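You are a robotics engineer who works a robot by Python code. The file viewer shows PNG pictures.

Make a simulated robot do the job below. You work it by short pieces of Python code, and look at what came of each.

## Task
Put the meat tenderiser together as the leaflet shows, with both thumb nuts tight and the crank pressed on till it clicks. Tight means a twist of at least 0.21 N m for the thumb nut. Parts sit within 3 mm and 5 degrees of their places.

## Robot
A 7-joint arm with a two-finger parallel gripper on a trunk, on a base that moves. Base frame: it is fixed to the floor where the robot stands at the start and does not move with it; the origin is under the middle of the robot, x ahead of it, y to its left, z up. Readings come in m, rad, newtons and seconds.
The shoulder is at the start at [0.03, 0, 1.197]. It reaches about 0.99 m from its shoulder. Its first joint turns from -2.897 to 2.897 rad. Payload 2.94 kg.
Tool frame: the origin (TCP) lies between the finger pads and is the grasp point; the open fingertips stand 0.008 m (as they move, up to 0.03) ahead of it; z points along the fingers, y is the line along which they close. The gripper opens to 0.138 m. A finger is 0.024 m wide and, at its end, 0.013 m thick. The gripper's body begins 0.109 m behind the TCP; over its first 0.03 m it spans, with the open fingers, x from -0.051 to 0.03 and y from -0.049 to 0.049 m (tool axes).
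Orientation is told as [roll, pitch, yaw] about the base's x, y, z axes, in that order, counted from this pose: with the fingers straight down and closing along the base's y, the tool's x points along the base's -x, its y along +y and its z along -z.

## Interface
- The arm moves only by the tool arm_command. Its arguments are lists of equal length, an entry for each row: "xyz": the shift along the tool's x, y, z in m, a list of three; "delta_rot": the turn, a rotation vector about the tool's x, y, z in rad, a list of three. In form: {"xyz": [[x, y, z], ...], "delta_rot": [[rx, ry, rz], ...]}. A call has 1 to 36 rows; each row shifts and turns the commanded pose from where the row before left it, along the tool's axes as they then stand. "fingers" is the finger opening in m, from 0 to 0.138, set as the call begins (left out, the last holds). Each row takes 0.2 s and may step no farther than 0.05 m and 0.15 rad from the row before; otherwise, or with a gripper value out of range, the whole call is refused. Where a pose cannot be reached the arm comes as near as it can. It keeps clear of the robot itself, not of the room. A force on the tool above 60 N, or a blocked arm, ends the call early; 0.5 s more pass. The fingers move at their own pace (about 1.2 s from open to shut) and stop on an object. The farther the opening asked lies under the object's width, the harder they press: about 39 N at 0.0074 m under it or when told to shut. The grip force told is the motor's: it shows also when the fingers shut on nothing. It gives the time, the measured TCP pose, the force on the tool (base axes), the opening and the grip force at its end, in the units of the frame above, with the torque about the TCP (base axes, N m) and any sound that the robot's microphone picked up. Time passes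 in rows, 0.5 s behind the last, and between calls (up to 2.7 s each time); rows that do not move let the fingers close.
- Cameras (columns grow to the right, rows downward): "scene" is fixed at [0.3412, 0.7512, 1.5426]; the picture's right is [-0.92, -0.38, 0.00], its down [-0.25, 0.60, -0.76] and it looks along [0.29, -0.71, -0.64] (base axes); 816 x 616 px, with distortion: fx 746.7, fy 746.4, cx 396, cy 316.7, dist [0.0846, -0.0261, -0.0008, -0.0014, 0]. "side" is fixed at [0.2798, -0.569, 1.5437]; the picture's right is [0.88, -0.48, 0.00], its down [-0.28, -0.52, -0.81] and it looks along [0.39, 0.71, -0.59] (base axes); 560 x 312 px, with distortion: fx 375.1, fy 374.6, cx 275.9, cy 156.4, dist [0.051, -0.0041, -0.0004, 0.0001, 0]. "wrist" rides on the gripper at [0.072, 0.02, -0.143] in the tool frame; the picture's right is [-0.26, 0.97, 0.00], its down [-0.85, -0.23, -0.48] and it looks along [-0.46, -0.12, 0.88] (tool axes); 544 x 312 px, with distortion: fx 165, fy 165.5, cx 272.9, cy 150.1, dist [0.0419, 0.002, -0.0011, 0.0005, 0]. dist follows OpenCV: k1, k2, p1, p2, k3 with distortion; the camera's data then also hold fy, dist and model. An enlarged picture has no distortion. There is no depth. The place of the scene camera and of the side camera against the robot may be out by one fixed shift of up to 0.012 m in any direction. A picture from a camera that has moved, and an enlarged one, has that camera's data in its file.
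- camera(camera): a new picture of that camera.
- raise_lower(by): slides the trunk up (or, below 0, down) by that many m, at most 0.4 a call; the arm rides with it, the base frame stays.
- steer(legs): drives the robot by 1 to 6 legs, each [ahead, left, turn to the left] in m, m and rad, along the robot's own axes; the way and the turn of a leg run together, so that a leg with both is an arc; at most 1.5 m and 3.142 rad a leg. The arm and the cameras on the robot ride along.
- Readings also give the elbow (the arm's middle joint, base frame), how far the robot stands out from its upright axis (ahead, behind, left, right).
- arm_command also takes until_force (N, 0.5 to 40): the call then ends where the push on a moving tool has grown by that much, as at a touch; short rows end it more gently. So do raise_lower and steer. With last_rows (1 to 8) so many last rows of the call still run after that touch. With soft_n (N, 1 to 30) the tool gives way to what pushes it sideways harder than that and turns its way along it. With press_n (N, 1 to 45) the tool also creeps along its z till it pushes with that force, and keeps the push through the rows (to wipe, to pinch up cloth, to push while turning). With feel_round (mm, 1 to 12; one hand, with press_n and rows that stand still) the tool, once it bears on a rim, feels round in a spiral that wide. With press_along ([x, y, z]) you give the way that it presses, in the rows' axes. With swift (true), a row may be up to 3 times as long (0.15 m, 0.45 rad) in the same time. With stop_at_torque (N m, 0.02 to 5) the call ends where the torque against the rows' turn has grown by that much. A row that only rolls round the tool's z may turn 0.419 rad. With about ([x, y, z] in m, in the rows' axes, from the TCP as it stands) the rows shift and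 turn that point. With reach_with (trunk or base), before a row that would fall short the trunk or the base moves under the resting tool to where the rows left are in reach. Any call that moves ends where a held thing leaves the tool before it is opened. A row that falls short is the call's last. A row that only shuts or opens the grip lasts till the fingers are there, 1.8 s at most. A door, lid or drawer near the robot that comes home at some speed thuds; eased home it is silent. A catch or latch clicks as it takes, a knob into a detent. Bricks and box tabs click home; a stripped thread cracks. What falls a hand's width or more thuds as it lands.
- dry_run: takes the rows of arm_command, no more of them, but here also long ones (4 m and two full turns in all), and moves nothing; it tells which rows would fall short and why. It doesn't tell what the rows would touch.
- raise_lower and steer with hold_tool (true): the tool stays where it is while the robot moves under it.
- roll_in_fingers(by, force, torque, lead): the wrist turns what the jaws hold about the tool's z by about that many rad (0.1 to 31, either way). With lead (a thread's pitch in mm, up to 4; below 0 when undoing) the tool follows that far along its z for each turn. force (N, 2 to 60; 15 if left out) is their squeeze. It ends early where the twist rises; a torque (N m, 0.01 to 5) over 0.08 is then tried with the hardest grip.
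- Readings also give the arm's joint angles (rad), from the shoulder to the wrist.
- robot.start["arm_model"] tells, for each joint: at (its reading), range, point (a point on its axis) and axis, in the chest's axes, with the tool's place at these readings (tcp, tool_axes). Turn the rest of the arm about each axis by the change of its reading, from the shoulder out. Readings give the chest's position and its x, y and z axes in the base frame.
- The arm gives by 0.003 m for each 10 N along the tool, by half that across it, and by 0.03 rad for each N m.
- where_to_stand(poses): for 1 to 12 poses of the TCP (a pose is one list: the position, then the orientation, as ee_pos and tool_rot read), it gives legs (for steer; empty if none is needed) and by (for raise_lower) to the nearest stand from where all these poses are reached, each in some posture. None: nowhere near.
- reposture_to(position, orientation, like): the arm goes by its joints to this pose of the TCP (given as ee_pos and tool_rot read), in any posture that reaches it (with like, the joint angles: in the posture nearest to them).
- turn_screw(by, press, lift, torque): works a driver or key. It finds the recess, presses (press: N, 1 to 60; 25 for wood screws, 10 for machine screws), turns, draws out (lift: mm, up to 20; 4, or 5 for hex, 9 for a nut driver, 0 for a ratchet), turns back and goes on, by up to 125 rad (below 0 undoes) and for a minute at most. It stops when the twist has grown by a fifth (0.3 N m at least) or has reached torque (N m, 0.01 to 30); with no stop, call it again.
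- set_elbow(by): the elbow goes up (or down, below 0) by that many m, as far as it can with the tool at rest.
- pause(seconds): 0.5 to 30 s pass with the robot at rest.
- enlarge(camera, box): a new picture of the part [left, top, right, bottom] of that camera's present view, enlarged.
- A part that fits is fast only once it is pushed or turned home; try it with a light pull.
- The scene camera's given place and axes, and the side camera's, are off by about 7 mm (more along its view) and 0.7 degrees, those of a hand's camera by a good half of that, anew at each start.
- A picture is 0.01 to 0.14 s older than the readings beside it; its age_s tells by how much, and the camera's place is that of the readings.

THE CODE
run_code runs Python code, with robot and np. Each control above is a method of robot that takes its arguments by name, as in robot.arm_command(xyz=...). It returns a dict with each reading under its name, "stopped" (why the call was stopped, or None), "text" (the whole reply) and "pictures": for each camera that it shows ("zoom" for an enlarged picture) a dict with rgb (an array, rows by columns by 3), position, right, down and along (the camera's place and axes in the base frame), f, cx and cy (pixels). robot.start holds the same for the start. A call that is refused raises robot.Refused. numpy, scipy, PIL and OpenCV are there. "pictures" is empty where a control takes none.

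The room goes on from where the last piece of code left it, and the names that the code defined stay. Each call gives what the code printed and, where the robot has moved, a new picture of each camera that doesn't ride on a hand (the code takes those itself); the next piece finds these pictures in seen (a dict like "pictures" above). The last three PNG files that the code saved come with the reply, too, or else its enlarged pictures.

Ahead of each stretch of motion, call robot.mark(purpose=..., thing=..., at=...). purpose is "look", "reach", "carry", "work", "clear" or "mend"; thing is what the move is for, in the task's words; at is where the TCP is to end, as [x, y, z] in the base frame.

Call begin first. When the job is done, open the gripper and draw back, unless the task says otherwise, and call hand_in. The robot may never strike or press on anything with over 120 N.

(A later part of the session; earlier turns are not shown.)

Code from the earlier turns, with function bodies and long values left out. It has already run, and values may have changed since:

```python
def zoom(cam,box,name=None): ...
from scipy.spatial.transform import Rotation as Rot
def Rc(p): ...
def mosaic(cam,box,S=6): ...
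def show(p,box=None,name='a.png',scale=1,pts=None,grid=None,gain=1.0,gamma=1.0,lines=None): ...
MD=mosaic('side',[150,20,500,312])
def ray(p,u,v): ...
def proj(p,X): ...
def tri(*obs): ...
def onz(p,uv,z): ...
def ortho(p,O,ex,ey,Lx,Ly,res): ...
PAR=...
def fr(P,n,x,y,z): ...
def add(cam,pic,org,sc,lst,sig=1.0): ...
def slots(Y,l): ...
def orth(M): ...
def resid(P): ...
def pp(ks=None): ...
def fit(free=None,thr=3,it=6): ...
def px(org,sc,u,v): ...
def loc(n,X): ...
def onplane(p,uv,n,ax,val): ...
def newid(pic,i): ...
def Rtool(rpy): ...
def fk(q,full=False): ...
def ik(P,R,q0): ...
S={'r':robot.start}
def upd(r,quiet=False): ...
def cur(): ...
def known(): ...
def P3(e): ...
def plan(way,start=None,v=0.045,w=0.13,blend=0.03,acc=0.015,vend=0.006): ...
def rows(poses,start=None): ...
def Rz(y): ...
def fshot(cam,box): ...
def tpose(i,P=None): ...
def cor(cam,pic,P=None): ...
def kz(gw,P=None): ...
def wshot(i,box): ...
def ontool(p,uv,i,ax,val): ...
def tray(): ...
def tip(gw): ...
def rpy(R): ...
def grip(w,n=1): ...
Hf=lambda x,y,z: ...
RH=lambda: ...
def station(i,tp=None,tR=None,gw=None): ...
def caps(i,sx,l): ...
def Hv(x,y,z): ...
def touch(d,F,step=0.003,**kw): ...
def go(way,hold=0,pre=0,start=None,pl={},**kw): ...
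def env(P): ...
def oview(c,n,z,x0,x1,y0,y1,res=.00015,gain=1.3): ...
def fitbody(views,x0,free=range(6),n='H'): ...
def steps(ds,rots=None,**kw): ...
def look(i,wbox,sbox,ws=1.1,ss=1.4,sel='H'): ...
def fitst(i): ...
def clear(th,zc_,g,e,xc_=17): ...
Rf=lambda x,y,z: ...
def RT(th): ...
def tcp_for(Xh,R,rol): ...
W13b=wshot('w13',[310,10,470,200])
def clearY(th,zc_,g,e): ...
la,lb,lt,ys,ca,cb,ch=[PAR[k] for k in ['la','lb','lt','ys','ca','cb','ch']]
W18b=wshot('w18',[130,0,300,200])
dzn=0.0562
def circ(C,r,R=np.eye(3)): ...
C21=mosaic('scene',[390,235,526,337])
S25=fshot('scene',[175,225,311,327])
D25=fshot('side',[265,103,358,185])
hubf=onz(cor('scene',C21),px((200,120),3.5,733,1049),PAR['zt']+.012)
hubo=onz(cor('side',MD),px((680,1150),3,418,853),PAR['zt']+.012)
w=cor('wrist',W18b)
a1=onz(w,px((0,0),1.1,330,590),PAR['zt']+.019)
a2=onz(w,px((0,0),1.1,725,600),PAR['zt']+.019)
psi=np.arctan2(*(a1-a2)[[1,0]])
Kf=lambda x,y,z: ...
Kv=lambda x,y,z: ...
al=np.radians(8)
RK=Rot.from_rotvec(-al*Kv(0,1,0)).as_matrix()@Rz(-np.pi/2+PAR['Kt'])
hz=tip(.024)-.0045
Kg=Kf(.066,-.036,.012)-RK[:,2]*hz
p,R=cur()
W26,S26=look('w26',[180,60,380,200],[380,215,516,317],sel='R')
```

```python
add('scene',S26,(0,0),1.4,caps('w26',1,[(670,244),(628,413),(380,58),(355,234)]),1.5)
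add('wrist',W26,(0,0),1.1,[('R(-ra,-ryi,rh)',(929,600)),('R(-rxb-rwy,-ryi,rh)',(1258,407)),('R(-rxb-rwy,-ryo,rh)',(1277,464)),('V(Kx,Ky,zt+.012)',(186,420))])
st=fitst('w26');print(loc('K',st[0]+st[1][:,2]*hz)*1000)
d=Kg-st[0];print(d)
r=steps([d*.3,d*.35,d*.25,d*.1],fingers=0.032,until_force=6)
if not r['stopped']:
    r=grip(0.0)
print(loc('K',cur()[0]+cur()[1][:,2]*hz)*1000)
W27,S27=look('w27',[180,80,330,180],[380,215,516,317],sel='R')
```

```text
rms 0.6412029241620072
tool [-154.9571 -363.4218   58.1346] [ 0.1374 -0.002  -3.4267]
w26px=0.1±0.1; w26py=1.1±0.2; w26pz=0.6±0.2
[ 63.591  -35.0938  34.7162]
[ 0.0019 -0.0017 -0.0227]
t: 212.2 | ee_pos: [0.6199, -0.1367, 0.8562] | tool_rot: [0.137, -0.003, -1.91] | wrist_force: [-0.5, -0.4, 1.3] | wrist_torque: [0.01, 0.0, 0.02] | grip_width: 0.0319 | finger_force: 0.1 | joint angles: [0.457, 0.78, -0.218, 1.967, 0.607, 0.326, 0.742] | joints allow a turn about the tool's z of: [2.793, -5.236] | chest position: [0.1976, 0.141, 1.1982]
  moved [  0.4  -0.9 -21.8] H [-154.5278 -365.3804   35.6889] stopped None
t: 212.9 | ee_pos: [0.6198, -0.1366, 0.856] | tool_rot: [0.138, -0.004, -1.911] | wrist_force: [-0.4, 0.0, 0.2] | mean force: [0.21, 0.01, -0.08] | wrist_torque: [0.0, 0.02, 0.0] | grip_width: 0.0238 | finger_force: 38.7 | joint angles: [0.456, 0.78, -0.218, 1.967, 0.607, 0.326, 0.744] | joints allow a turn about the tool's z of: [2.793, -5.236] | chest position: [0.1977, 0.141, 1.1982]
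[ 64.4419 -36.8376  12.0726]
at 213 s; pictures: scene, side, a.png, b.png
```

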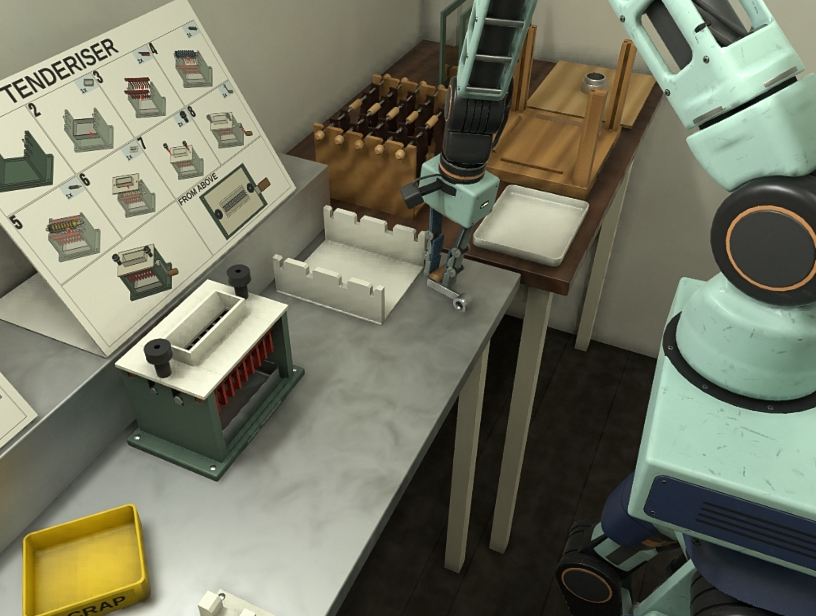

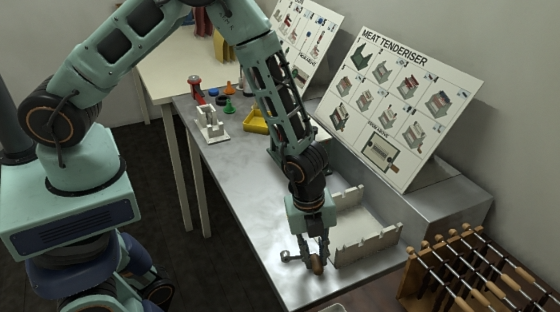

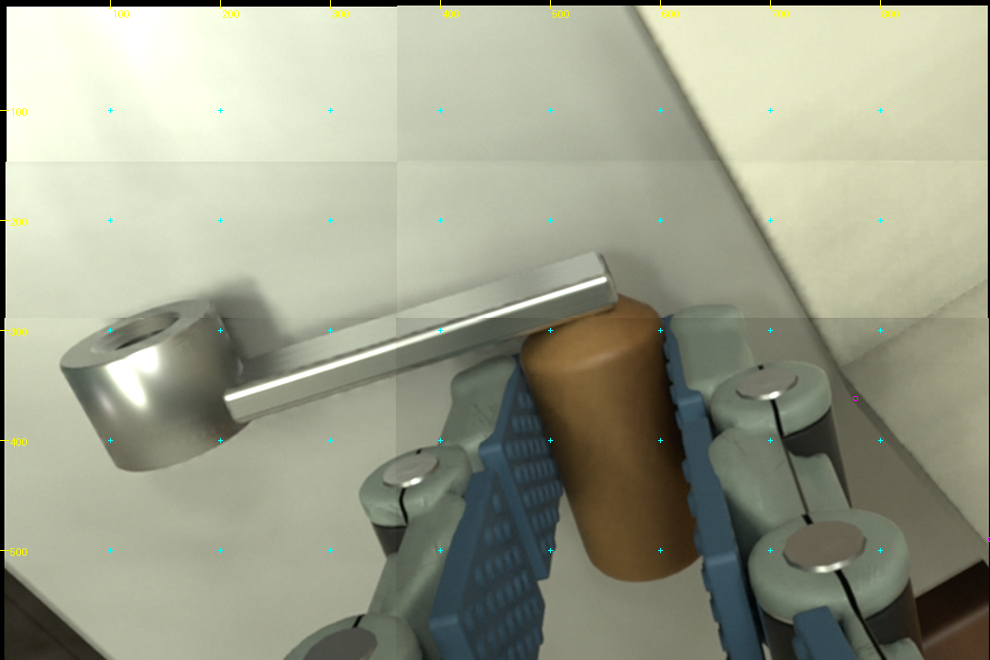

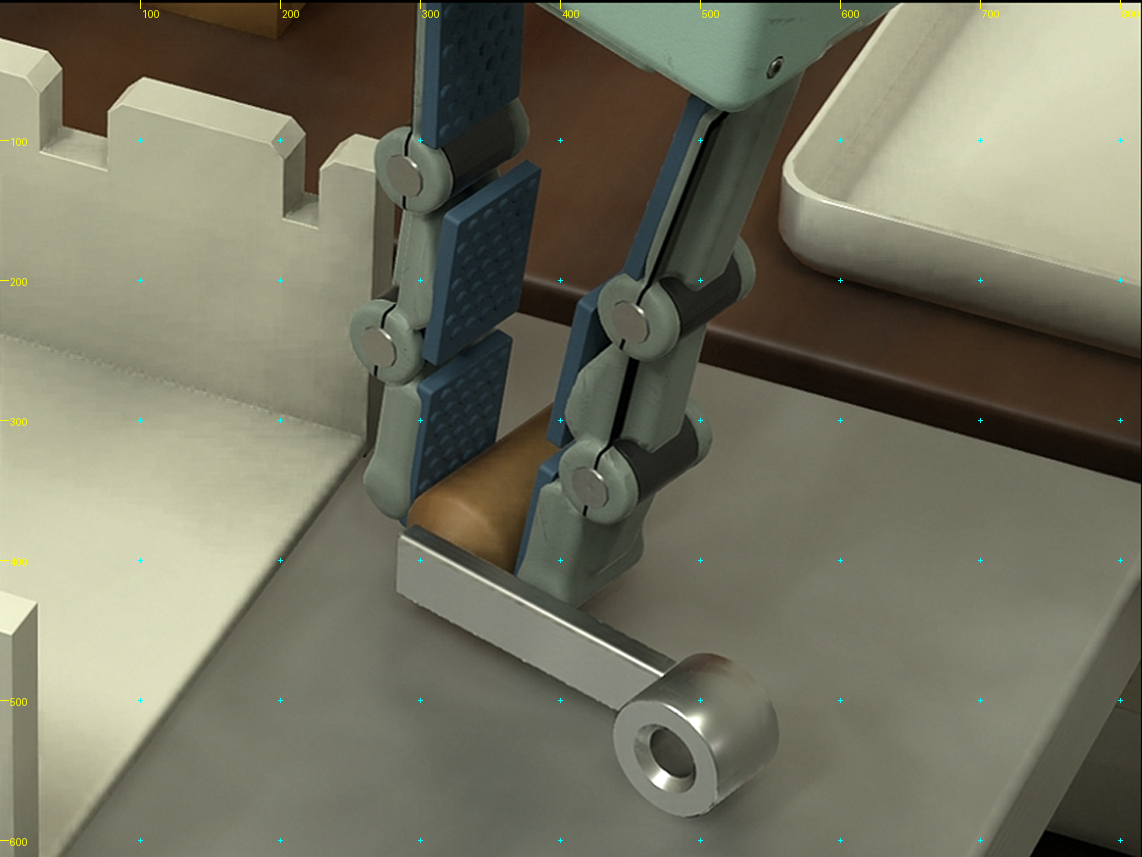

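```python
hubT=RK.T@Kv(-.066,.0366,0)+[0,0,hz];print(hubT)
RC=Rot.from_rotvec(-al*Hv(0,1,0)).as_matrix()@Rz(-np.pi/2+PAR['Ht'])
robot.mark(purpose='carry',thing='crank',at=tcp_for((-.017,-.099,.0994),RC,hubT).tolist())
p,R=cur()
r=go([(p+[-.006,0.003,.100],None),(tcp_for((-.017,-.155,.103),RC,hubT),RC),(tcp_for((-.017,-.110,.0994),RC,hubT),RC)],pl=dict(blend=[0.025,0.04],v=0.04,acc=0.012,vend=.004))
W28=wshot('w28',[130,30,330,180]);D28=fshot('side',[275,115,368,170])
show(W28,None,'a.png',scale=1.2,gain=1.3,grid=100,pts=proj(cor('wrist',W28),[Hf(-.017,-.099,.0994),Hf(0,-ys,.1694),P3("T('w28',%f,%f,%f)"%tuple(hubT))]))
show(D28,None,'c.png',scale=2.4,gain=1.7)
S28=fshot('scene',[190,205,326,307]);show(S28,None,'b.png',scale=1.4,gain=1.3)
print(loc('H',cur()[0]+cur()[1]@hubT)*1000,Rot.from_matrix(cur()[1]@RC.T).as_rotvec())
```

```text
[ 0.0366 -0.0654  0.0145]
t: 216.4 | ee_pos: [0.8304, 0.0695, 0.9411] | tool_rot: [0.14, -0.004, -1.624] | wrist_force: [-0.2, 1.0, -0.7] | wrist_torque: [-0.01, 0.0, -0.02] | grip_width: 0.0238 | finger_force: 38.7 | joint angles: [-0.113, 0.846, -0.356, 1.485, 0.405, 0.74, 1.229] | joints allow a turn about the tool's z of: [2.094, -5.061] | chest position: [0.1977, 0.141, 1.1982]
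  rows 14 err mm [-1.5726 -1.1286 -2.2223] stopped None
[ -18.5837 -111.4544   97.0081] [-0.004  -0.0002  0.0023]
at 216 s; pictures: scene, side, a.png, c.png, b.png
```

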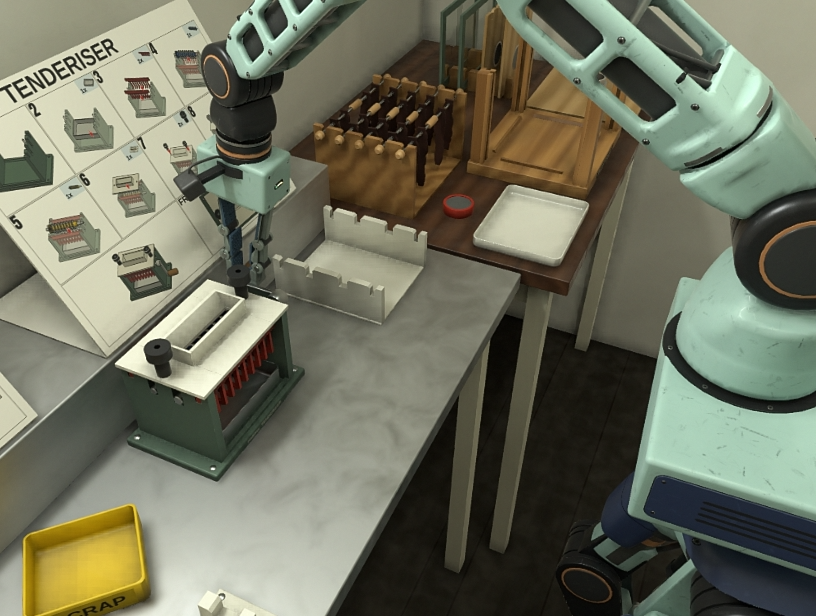

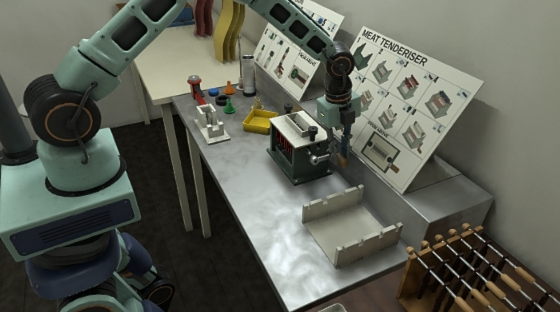

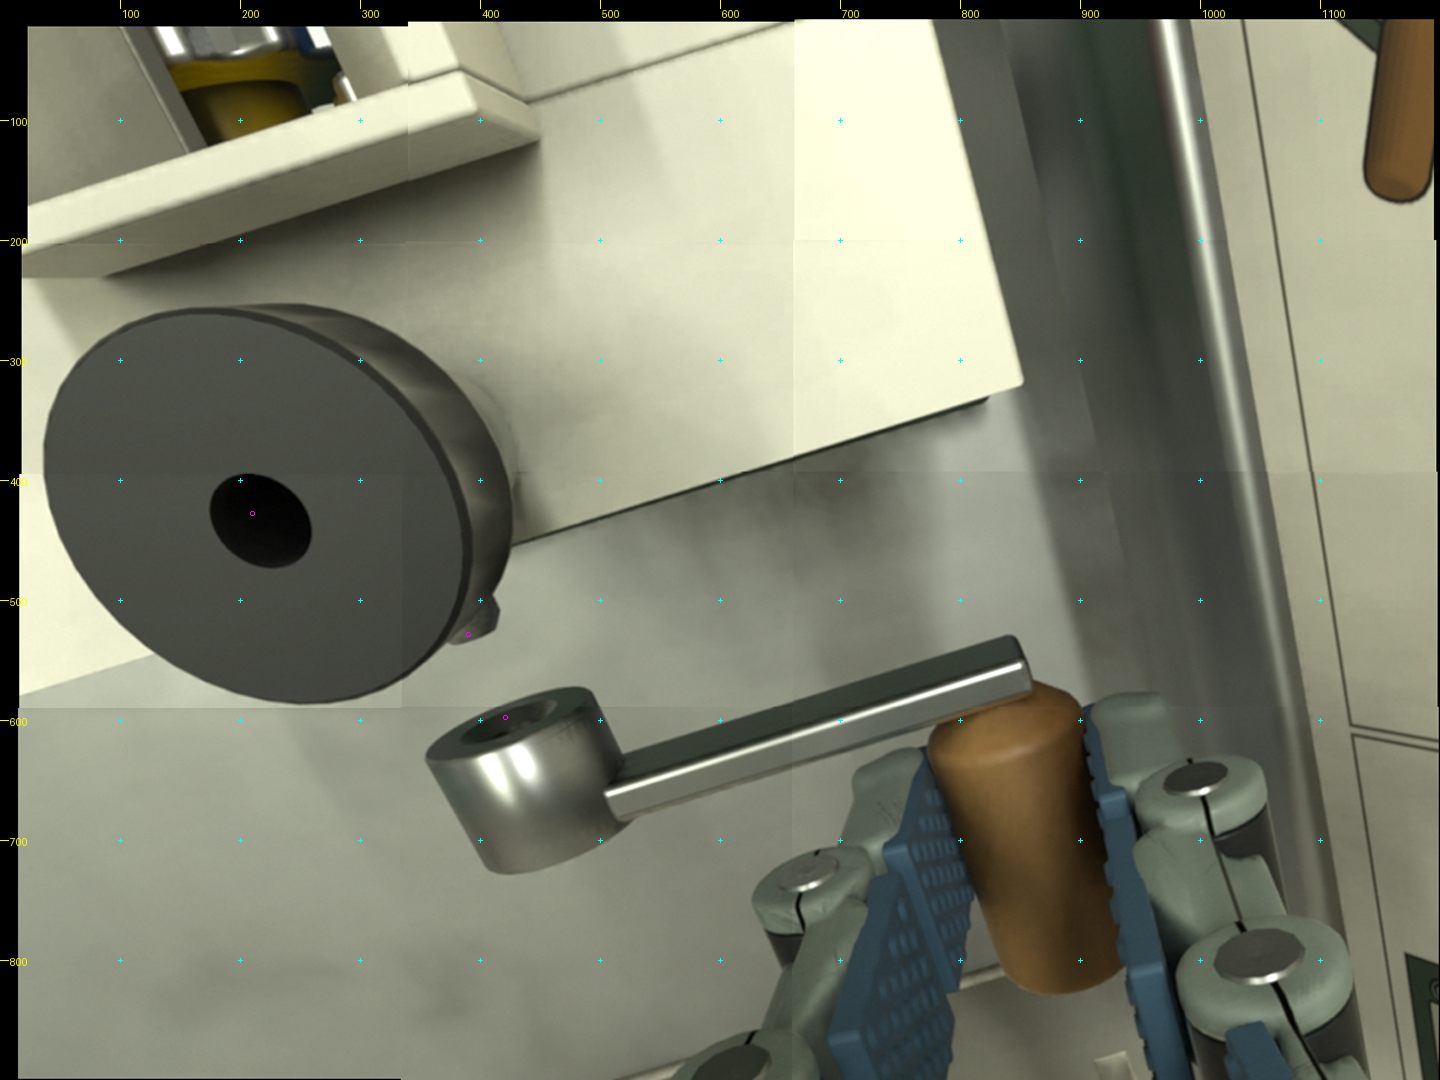

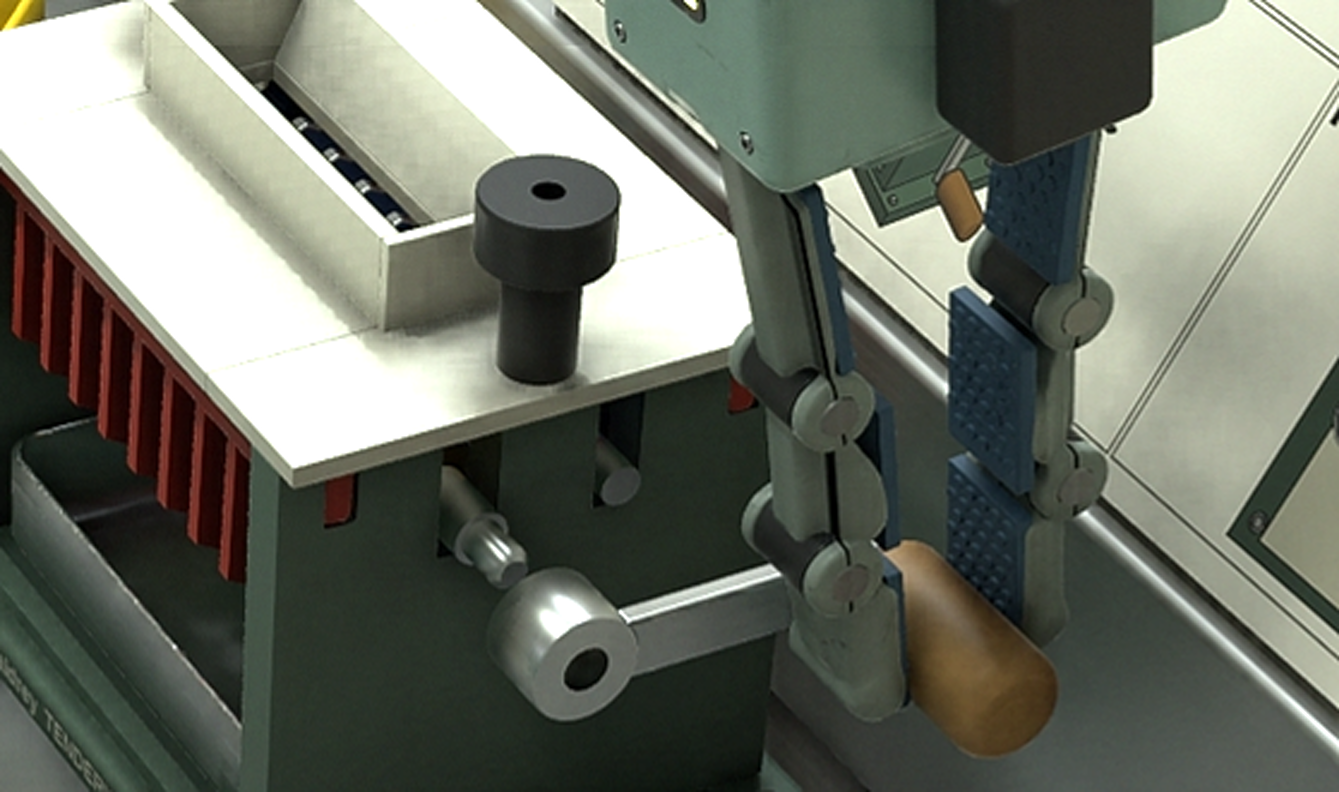

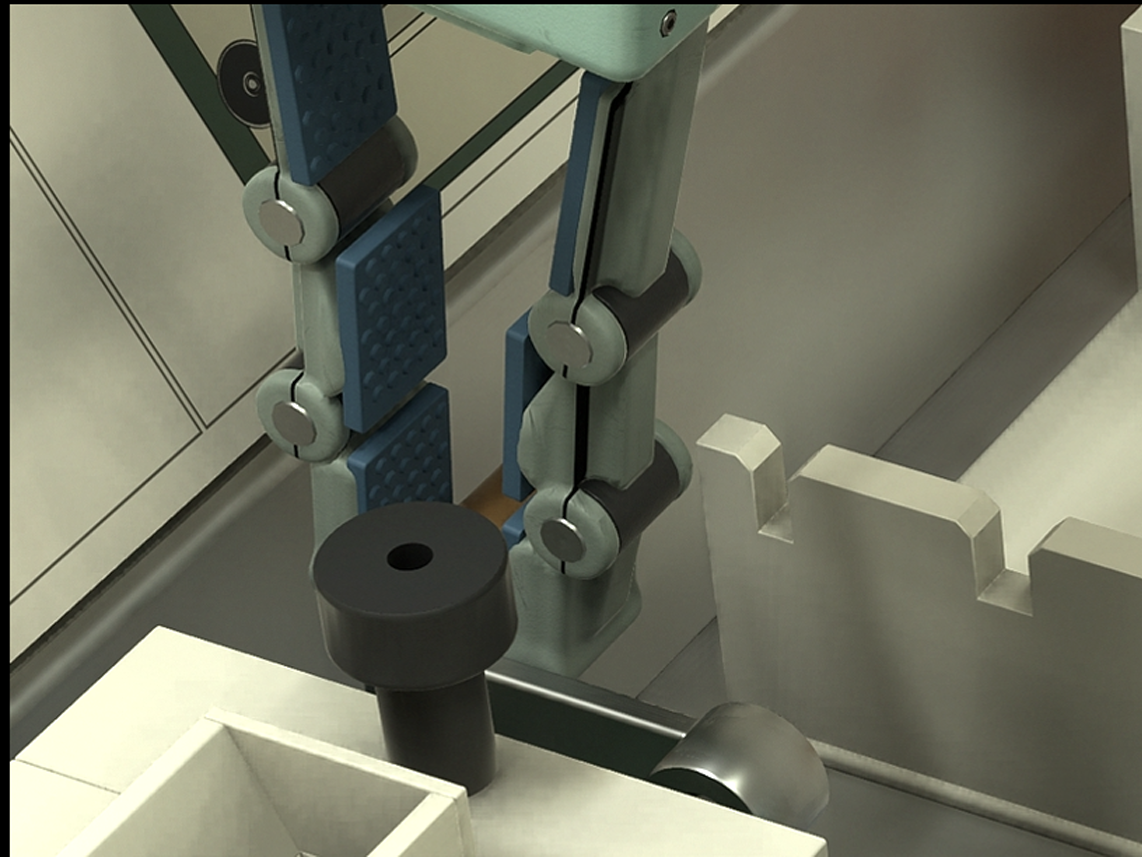

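```python
add('scene',S28,(0,0),1.4,caps('w28',1,[(570,344),(563,541),(281,223),(294,424)]),2)
add('side',D28,(0,0),2.4,caps('w28',-1,[(841,417),(850,583),(1079,316),(1076,487)]),1)
add('wrist',W28,(0,0),1.2,[('H(0,-ys,.1694)',(261,521))],1.5)
st=fitst('w28');s=cor('scene',S28);d=cor('side',D28);w=cor('wrist',W28)
print(Rot.from_matrix(st[1]@RC.T).as_rotvec())
B=fitbody([(w,(0,0),1.2,[((0,0,0),(509,723))]),(d,(0,0),2.4,[((0,-.0186,0),(586,669))])],[-.017,-.11,.099,0,0,0],free=[0,1,2])
print('in tool',st[1].T@(Hf(*B[:3])-st[0]),hubT)
X,e=tri((w,px((0,0),1.2,473,634)),(d,px((0,0),2.4,514,572)));print('stub tip',loc('H',X)*1000,e)
a1=onplane(w,px((0,0),1.2,1020,664),'H',2,B[2]+.007);a2=onplane(w,px((0,0),1.2,608,795),'H',2,B[2]+.007);print('arm yaw',np.arctan2(*(a1-a2)[[1,0]]))
```

```text
rms 0.6453712972105182
tool [  44.4315 -147.1372  121.6511] [ 0.1389 -0.0041 -3.1391]
w28px=0.3±0.2; w28py=0.7±0.1; w28pz=1.1±0.2
[-0.0041  0.0009  0.0024]
body [ -18.3443 -111.697    98.0433    0.        0.        0.    ] res [-0.2 -0.1  0.7  0.2]
in tool [ 0.0357 -0.0653  0.0146] [ 0.0366 -0.0654  0.0145]
stub tip [-16.4984 -98.5627  99.6654] [np.float64(3.25382598323721e-05), np.float64(3.253825983237193e-05)]
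arm yaw 0.011376346148397972
at 216 s; pictures: none, as the robot has not moved
```

```python
hubT=np.array([.0357,-.0653,.0146])
robot.mark(purpose='work',thing='crank',at=tcp_for((-.0165,-.0855,.0997),RC,hubT).tolist())
def hub():
    p,R=cur();print('hub',loc('H',p+[.0003,.0007,.0011]+R@hubT)*1000,'rot',Rot.from_matrix(R@RC.T).as_rotvec(),'sound',S['r'].get('sound'))
r=steps([Hv(.001,.004,.001),Hv(.0008,.004,.0007),Hv(0,.004,0)]+[Hv(0,.002,0)]*8,rots=[[.002,0,-.005],[.002,0,-.005]],about=hubT.tolist(),until_force=8)
hub()
def cshots(i):
    W=wshot(i,[150,75,290,165]);D=fshot('side',[275,120,368,172])
    show(W,None,'a.png',scale=1.4,gain=1.3);show(D,None,'c.png',scale=2.4,gain=1.7);return W,D
W29,D29=cshots('w29')
```

```text
t: 218.9 | ee_pos: [0.8345, 0.0948, 0.9431] | tool_rot: [0.133, -0.005, -1.627] | wrist_force: [-5.0, -3.2, -3.1] | wrist_torque: [-0.21, 0.0, 0.38] | grip_width: 0.0238 | finger_force: 39.0 | joint angles: [-0.164, 0.855, -0.367, 1.466, 0.398, 0.757, 1.286] | joints allow a turn about the tool's z of: [2.094, -5.236] | chest position: [0.1974, 0.1407, 1.1982]
  moved [ 4.1 25.3  2. ] H [  46.8916 -122.3255  122.5889] stopped None
hub [-15.6112 -85.9841 100.3803] rot [-0.0046  0.0069 -0.0007] sound None
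at 219 s; pictures: scene, side, a.png, c.png
```

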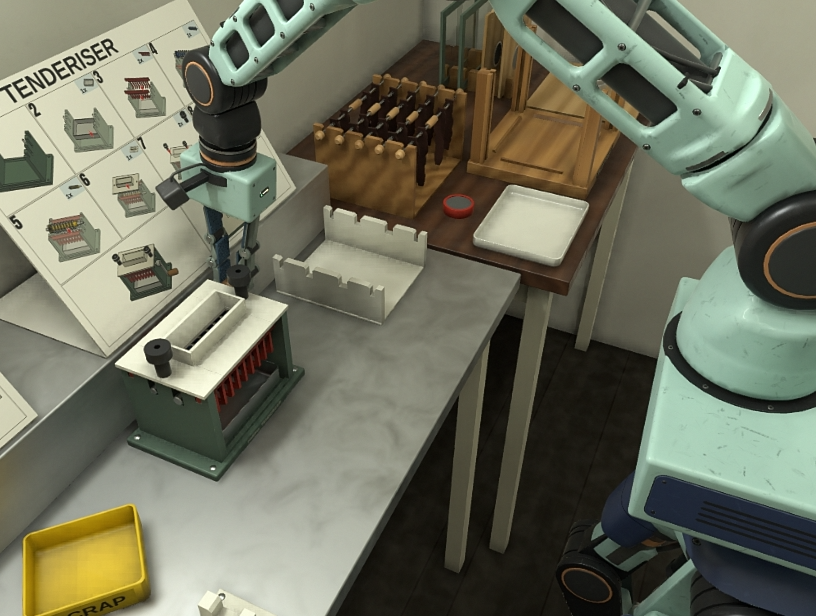

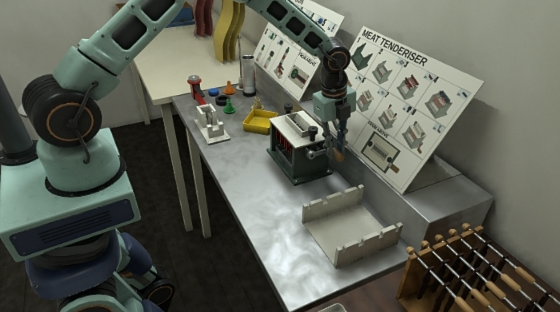

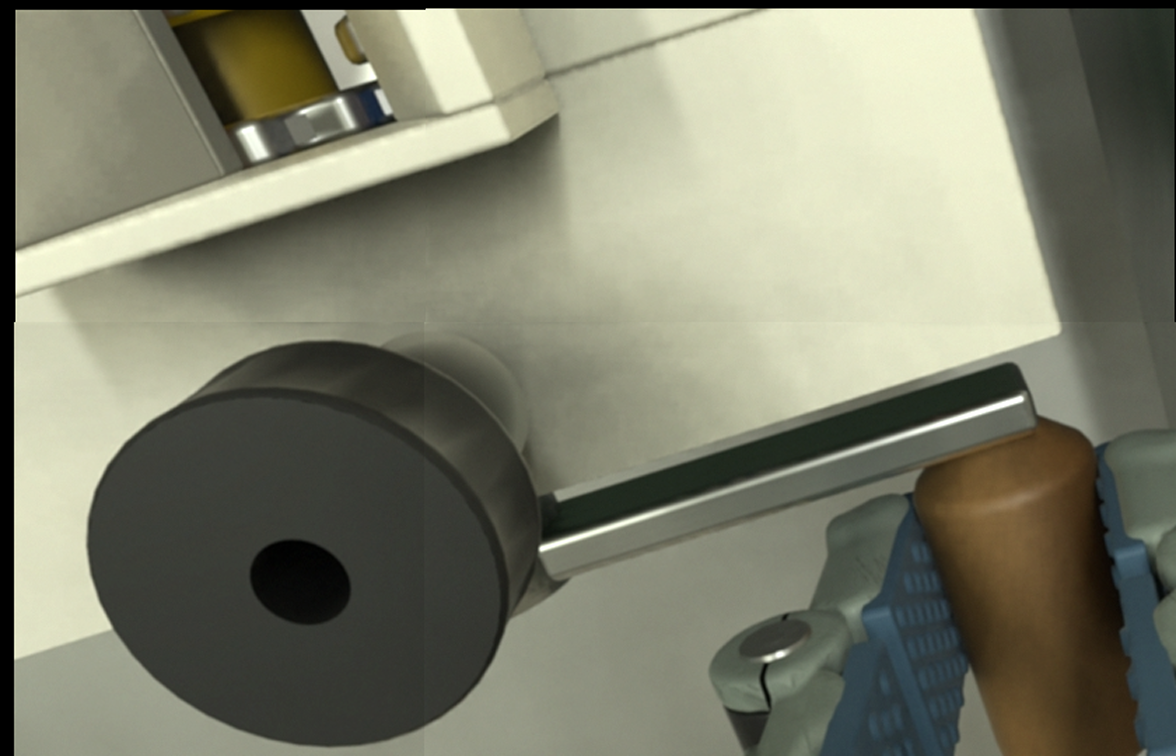

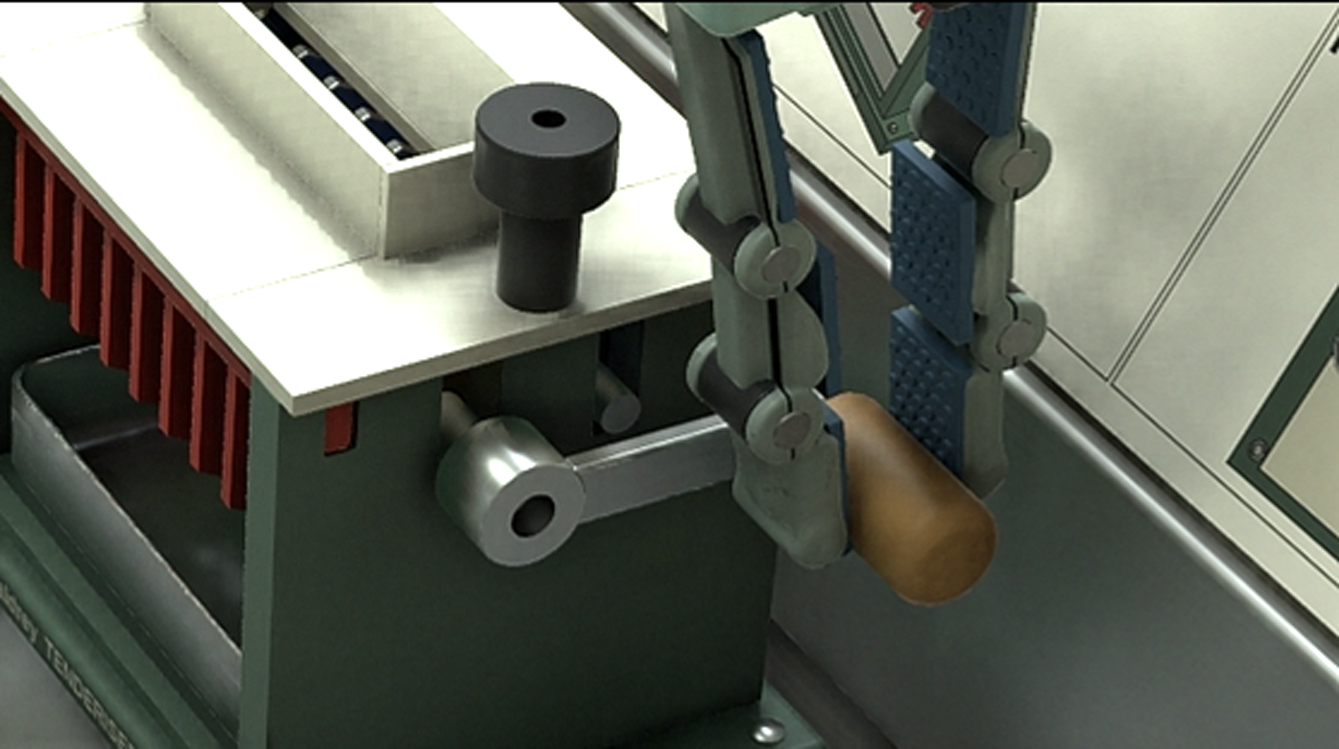

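```python
print('hub outer face',onplane(cor('side',D29),px((0,0),2.4,533,516),'H',2,.0997)*1000)
r=steps([Hv(-.0004,.0006,-.0003),Hv(-.0002,.0006,-.0002)]+[Hv(0,.0006,0)]*4,rots=[[0,0,-.005]]*6,until_force=18)
hub();print(r['text'])
W30,D30=cshots('w30')
```

```text
hub outer face [ -15.7997 -104.8249   99.7   ]
t: 220.7 | ee_pos: [0.8357, 0.0959, 0.9451] | tool_rot: [0.135, -0.007, -1.634] | wrist_force: [-3.8, -7.9, -2.4] | wrist_torque: [-0.28, 0.03, 0.83] | grip_width: 0.0238 | finger_force: 39.3 | joint angles: [-0.173, 0.852, -0.372, 1.473, 0.398, 0.752, 1.299] | joints allow a turn about the tool's z of: [2.094, -5.236] | chest position: [0.1969, 0.1399, 1.1982] | heard: snap
  moved [1.2 1.1 2. ] H [  48.0287 -121.1606  124.5889] stopped None
hub [-14.1771 -84.4286 102.1837] rot [-0.0067  0.005  -0.0077] sound None
t: 220.7
ee_pos: [0.8357, 0.0959, 0.9451]
tool_rot: [0.135, -0.007, -1.634]
wrist_force: [-3.8, -7.9, -2.4]
wrist_torque: [-0.28, 0.03, 0.83]
grip_width: 0.0238
finger_force: 39.3
joint angles: [-0.173, 0.852, -0.372, 1.473, 0.398, 0.752, 1.299]
elbow: [0.5171, 0.18, 1.4098]
joints allow a turn about the tool's z of: [2.094, -5.236]
trunk travel left (down, up): [-0.418, 0.036]
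robot x, y, heading: [0.196, 0.1395, -0.001]
stands out: [0.67, 0.283, 0.283, 0.283]
chest position: [0.1969, 0.1399, 1.1982]
chest axes: [[1.0, 0.0024, 0.0001], [-0.0024, 1.0, 0.0008], [-0.0001, -0.0008, 1.0]]
heard: snap
at 221 s; pictures: scene, side, a.png, c.png
```

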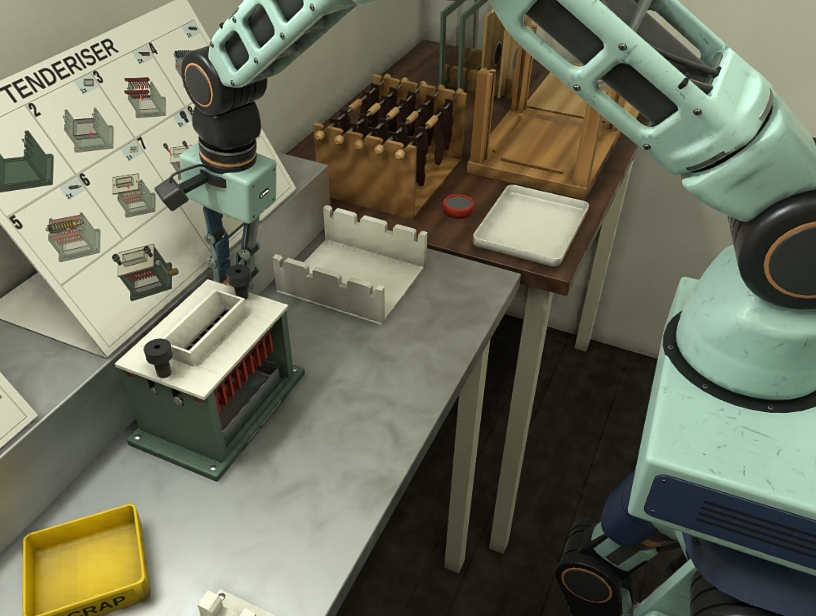

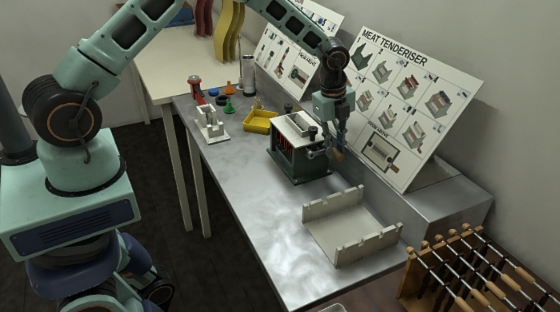

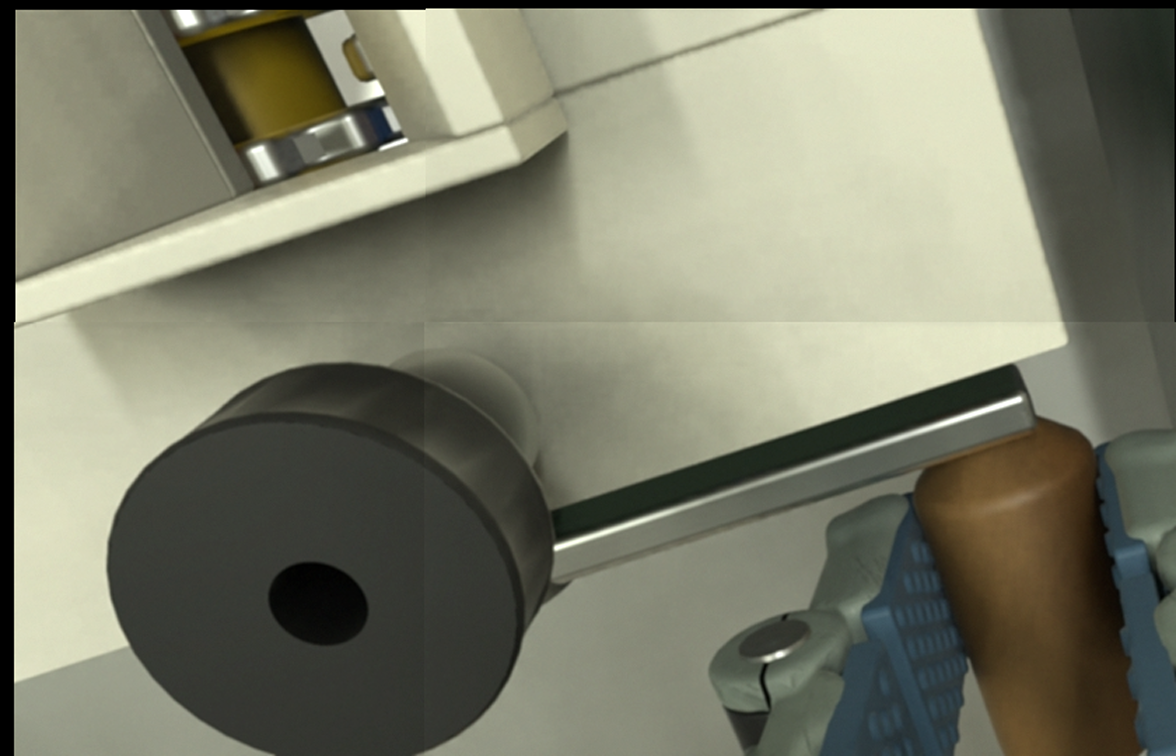

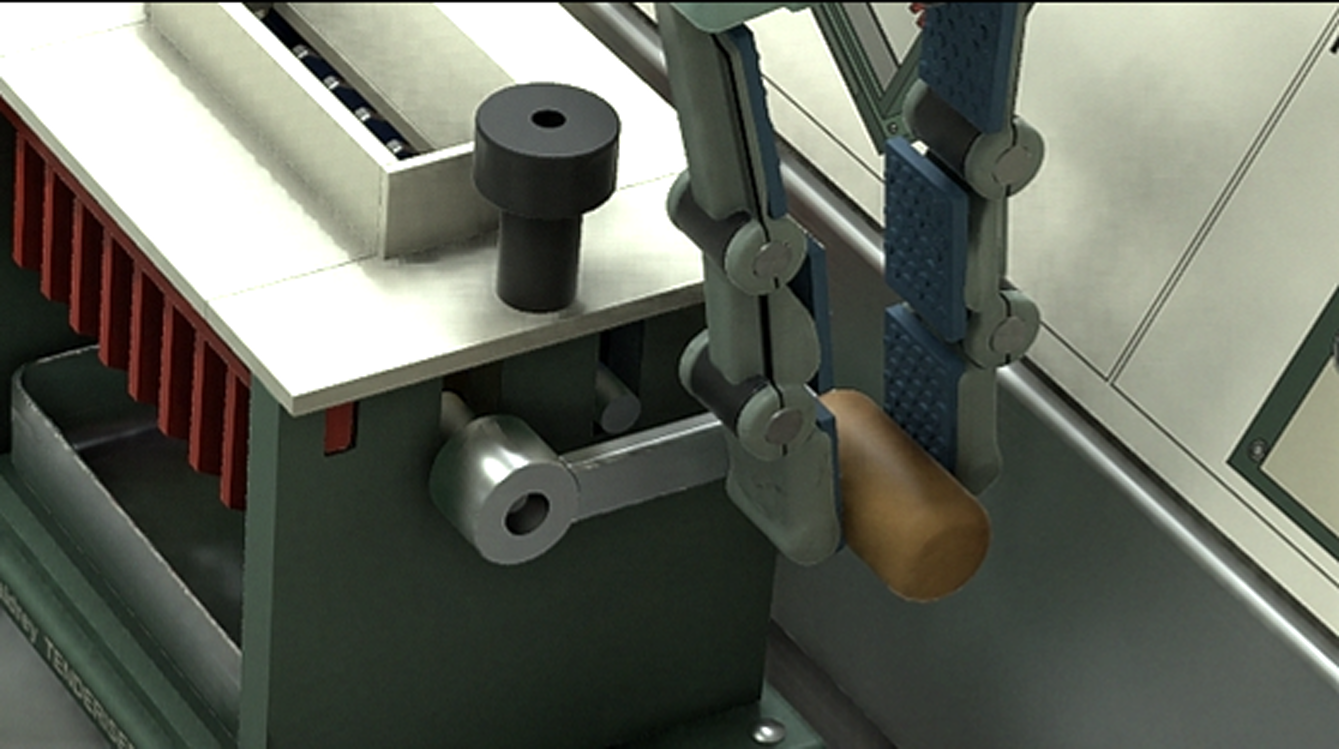

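```python
print('hub outer face',onplane(cor('side',D30),px((0,0),2.4,526,513),'H',2,.0997)*1000)
r=steps([Hv(-.0002,-.0012,-.0002)]*2+[Hv(0,-.001,0)]*2+[[0,0,0]]*2,rots=[[0,0,.009]]*4)
hub()
W31,D31=cshots('w31')
S31=fshot('scene',[130,345,266,447]);show(S31,[60,220,460,420],'b.png',scale=3,gain=1.8,pts=proj(cor('scene',S31),[Hf(-.017,.0824,.0995),Hf(.017,.0824,.0995)]))
```

```text
hub outer face [ -16.5364 -103.3794   99.7   ]
t: 222.0 | ee_pos: [0.8358, 0.096, 0.9449] | tool_rot: [0.136, -0.004, -1.63] | wrist_force: [-3.2, -0.8, -0.1] | mean force: [-2.41, -1.17, -0.01] | wrist_torque: [-0.23, 0.07, 0.15] | grip_width: 0.0238 | finger_force: 38.5 | joint angles: [-0.166, 0.852, -0.367, 1.473, 0.4, 0.752, 1.288] | joints allow a turn about the tool's z of: [2.094, -5.236] | chest position: [0.1983, 0.1397, 1.1969]
  moved [ 0.1  0.1 -0.2] H [  48.123  -121.0552  124.3889] stopped None
hub [-14.2029 -84.5034 102.0277] rot [-0.0038  0.0038 -0.0037] sound None
at 222 s; pictures: scene, side, a.png, c.png, b.png
```

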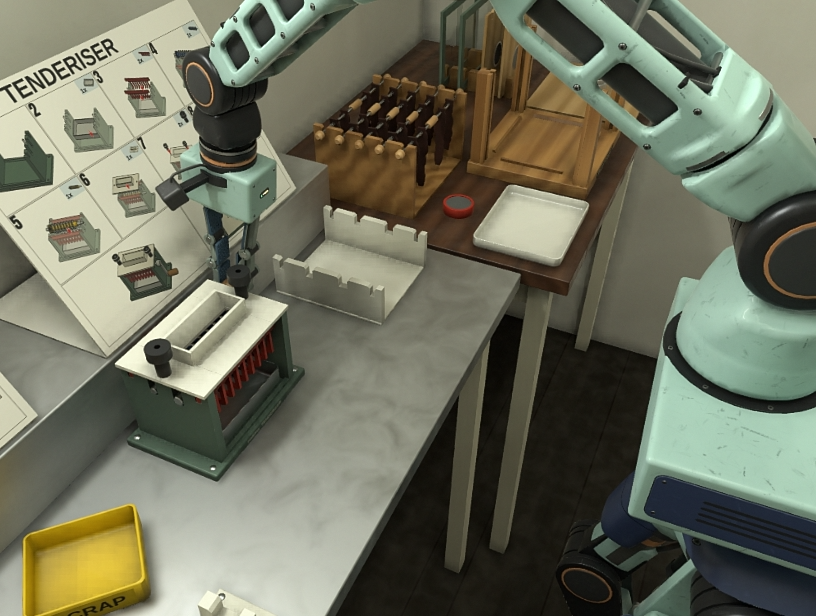

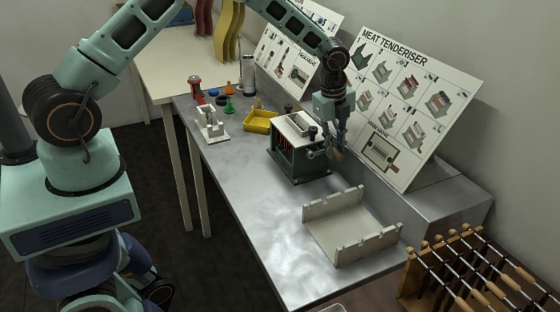

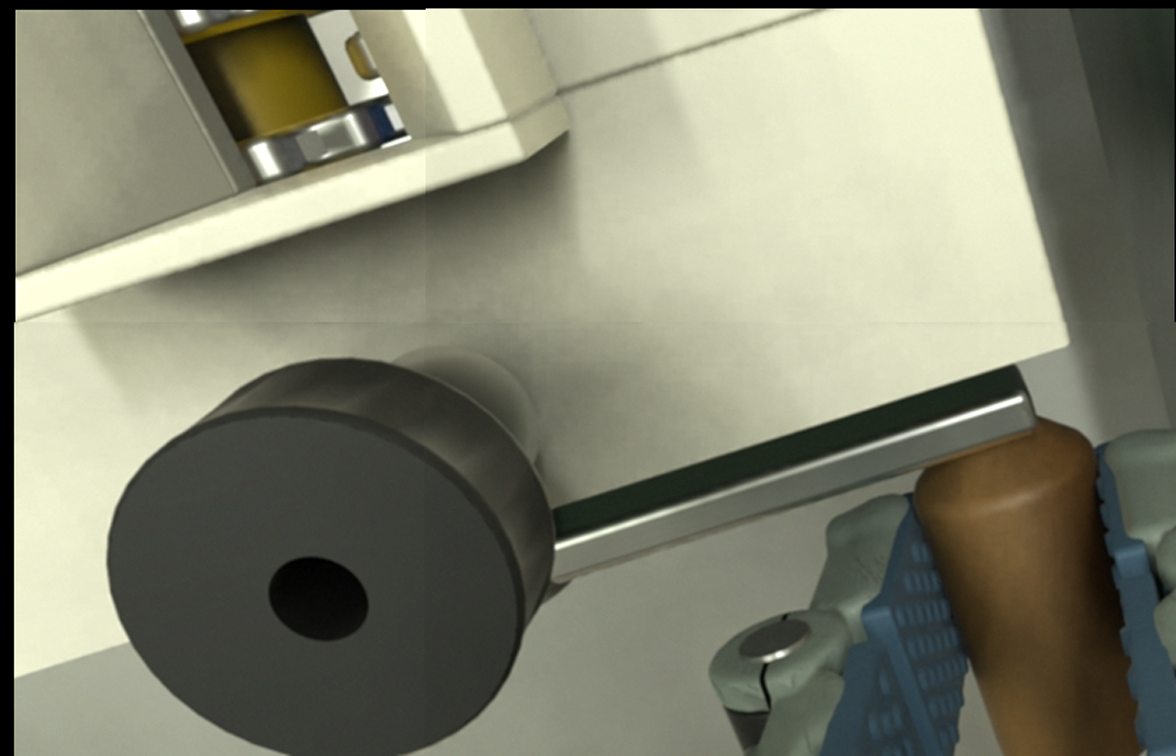

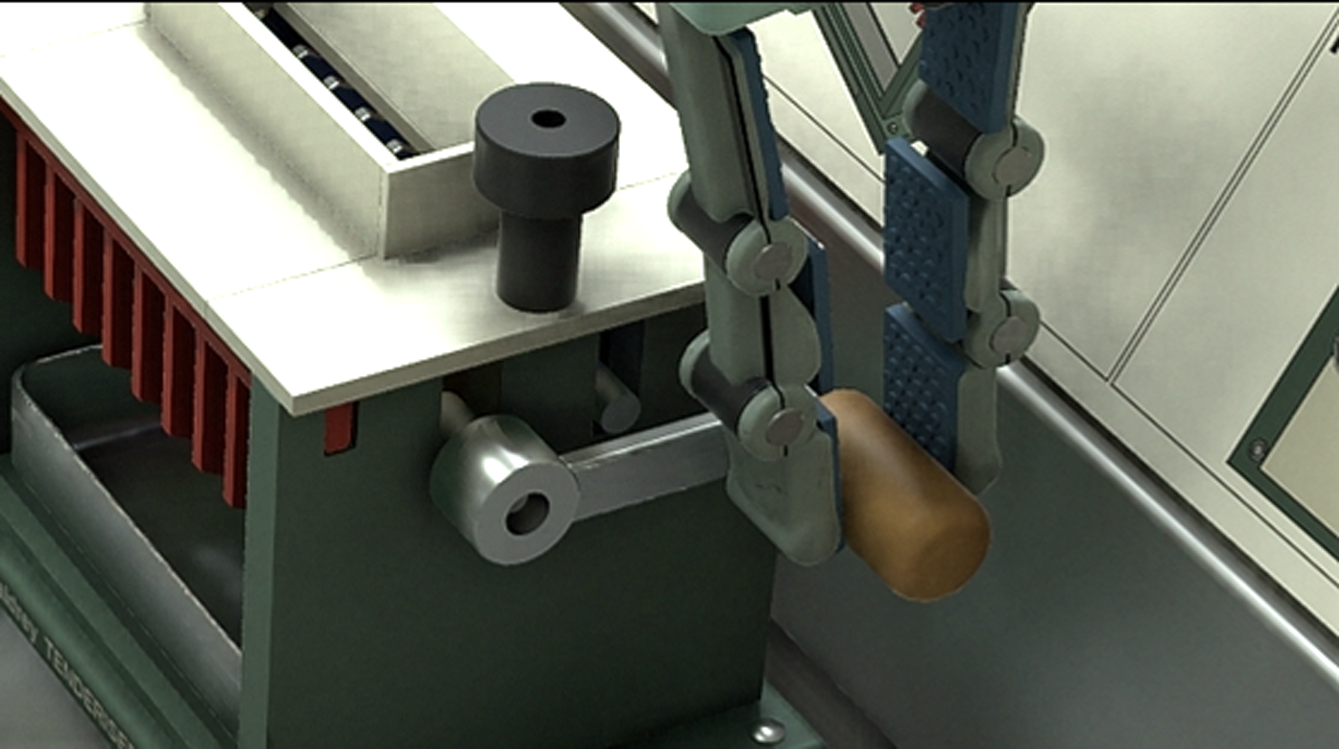

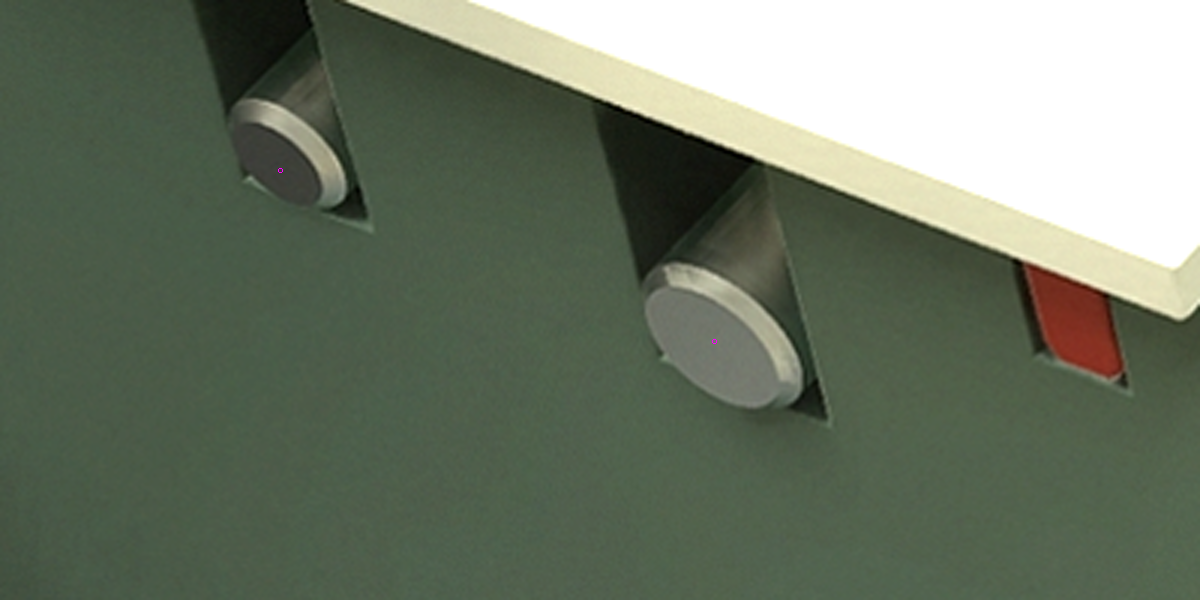

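```python
r=steps([Hv(-.0002,-.0013,0)]*5+[[0,0,0]]*2,rots=[[0,0,.002]]*5,until_force=7)
hub()
W32,D32=cshots('w32')
S32=fshot('scene',[130,345,266,447]);show(S32,[60,220,460,420],'b.png',scale=3,gain=1.8,pts=proj(cor('scene',S32),[Hf(-.017,.0824,.0995),Hf(.017,.0824,.0995)]))
```

```text
t: 223.9 | ee_pos: [0.8342, 0.0929, 0.9421] | tool_rot: [0.135, 0.002, -1.626] | wrist_force: [-1.1, 6.9, -1.0] | mean force: [-0.87, 6.7, -0.42] | wrist_torque: [0.0, 0.1, -0.17] | grip_width: 0.0238 | finger_force: 38.6 | joint angles: [-0.154, 0.85, -0.36, 1.475, 0.405, 0.752, 1.276] | joints allow a turn about the tool's z of: [2.094, -5.236] | chest position: [0.1987, 0.1423, 1.1978]
  moved [-1.6 -3.1 -2.8] H [  46.6975 -124.2393  121.5889] stopped None
hub [-15.7945 -87.7981  99.5045] rot [0.0023 0.0045 0.0003] sound None
at 224 s; pictures: scene, side, a.png, c.png, b.png
```

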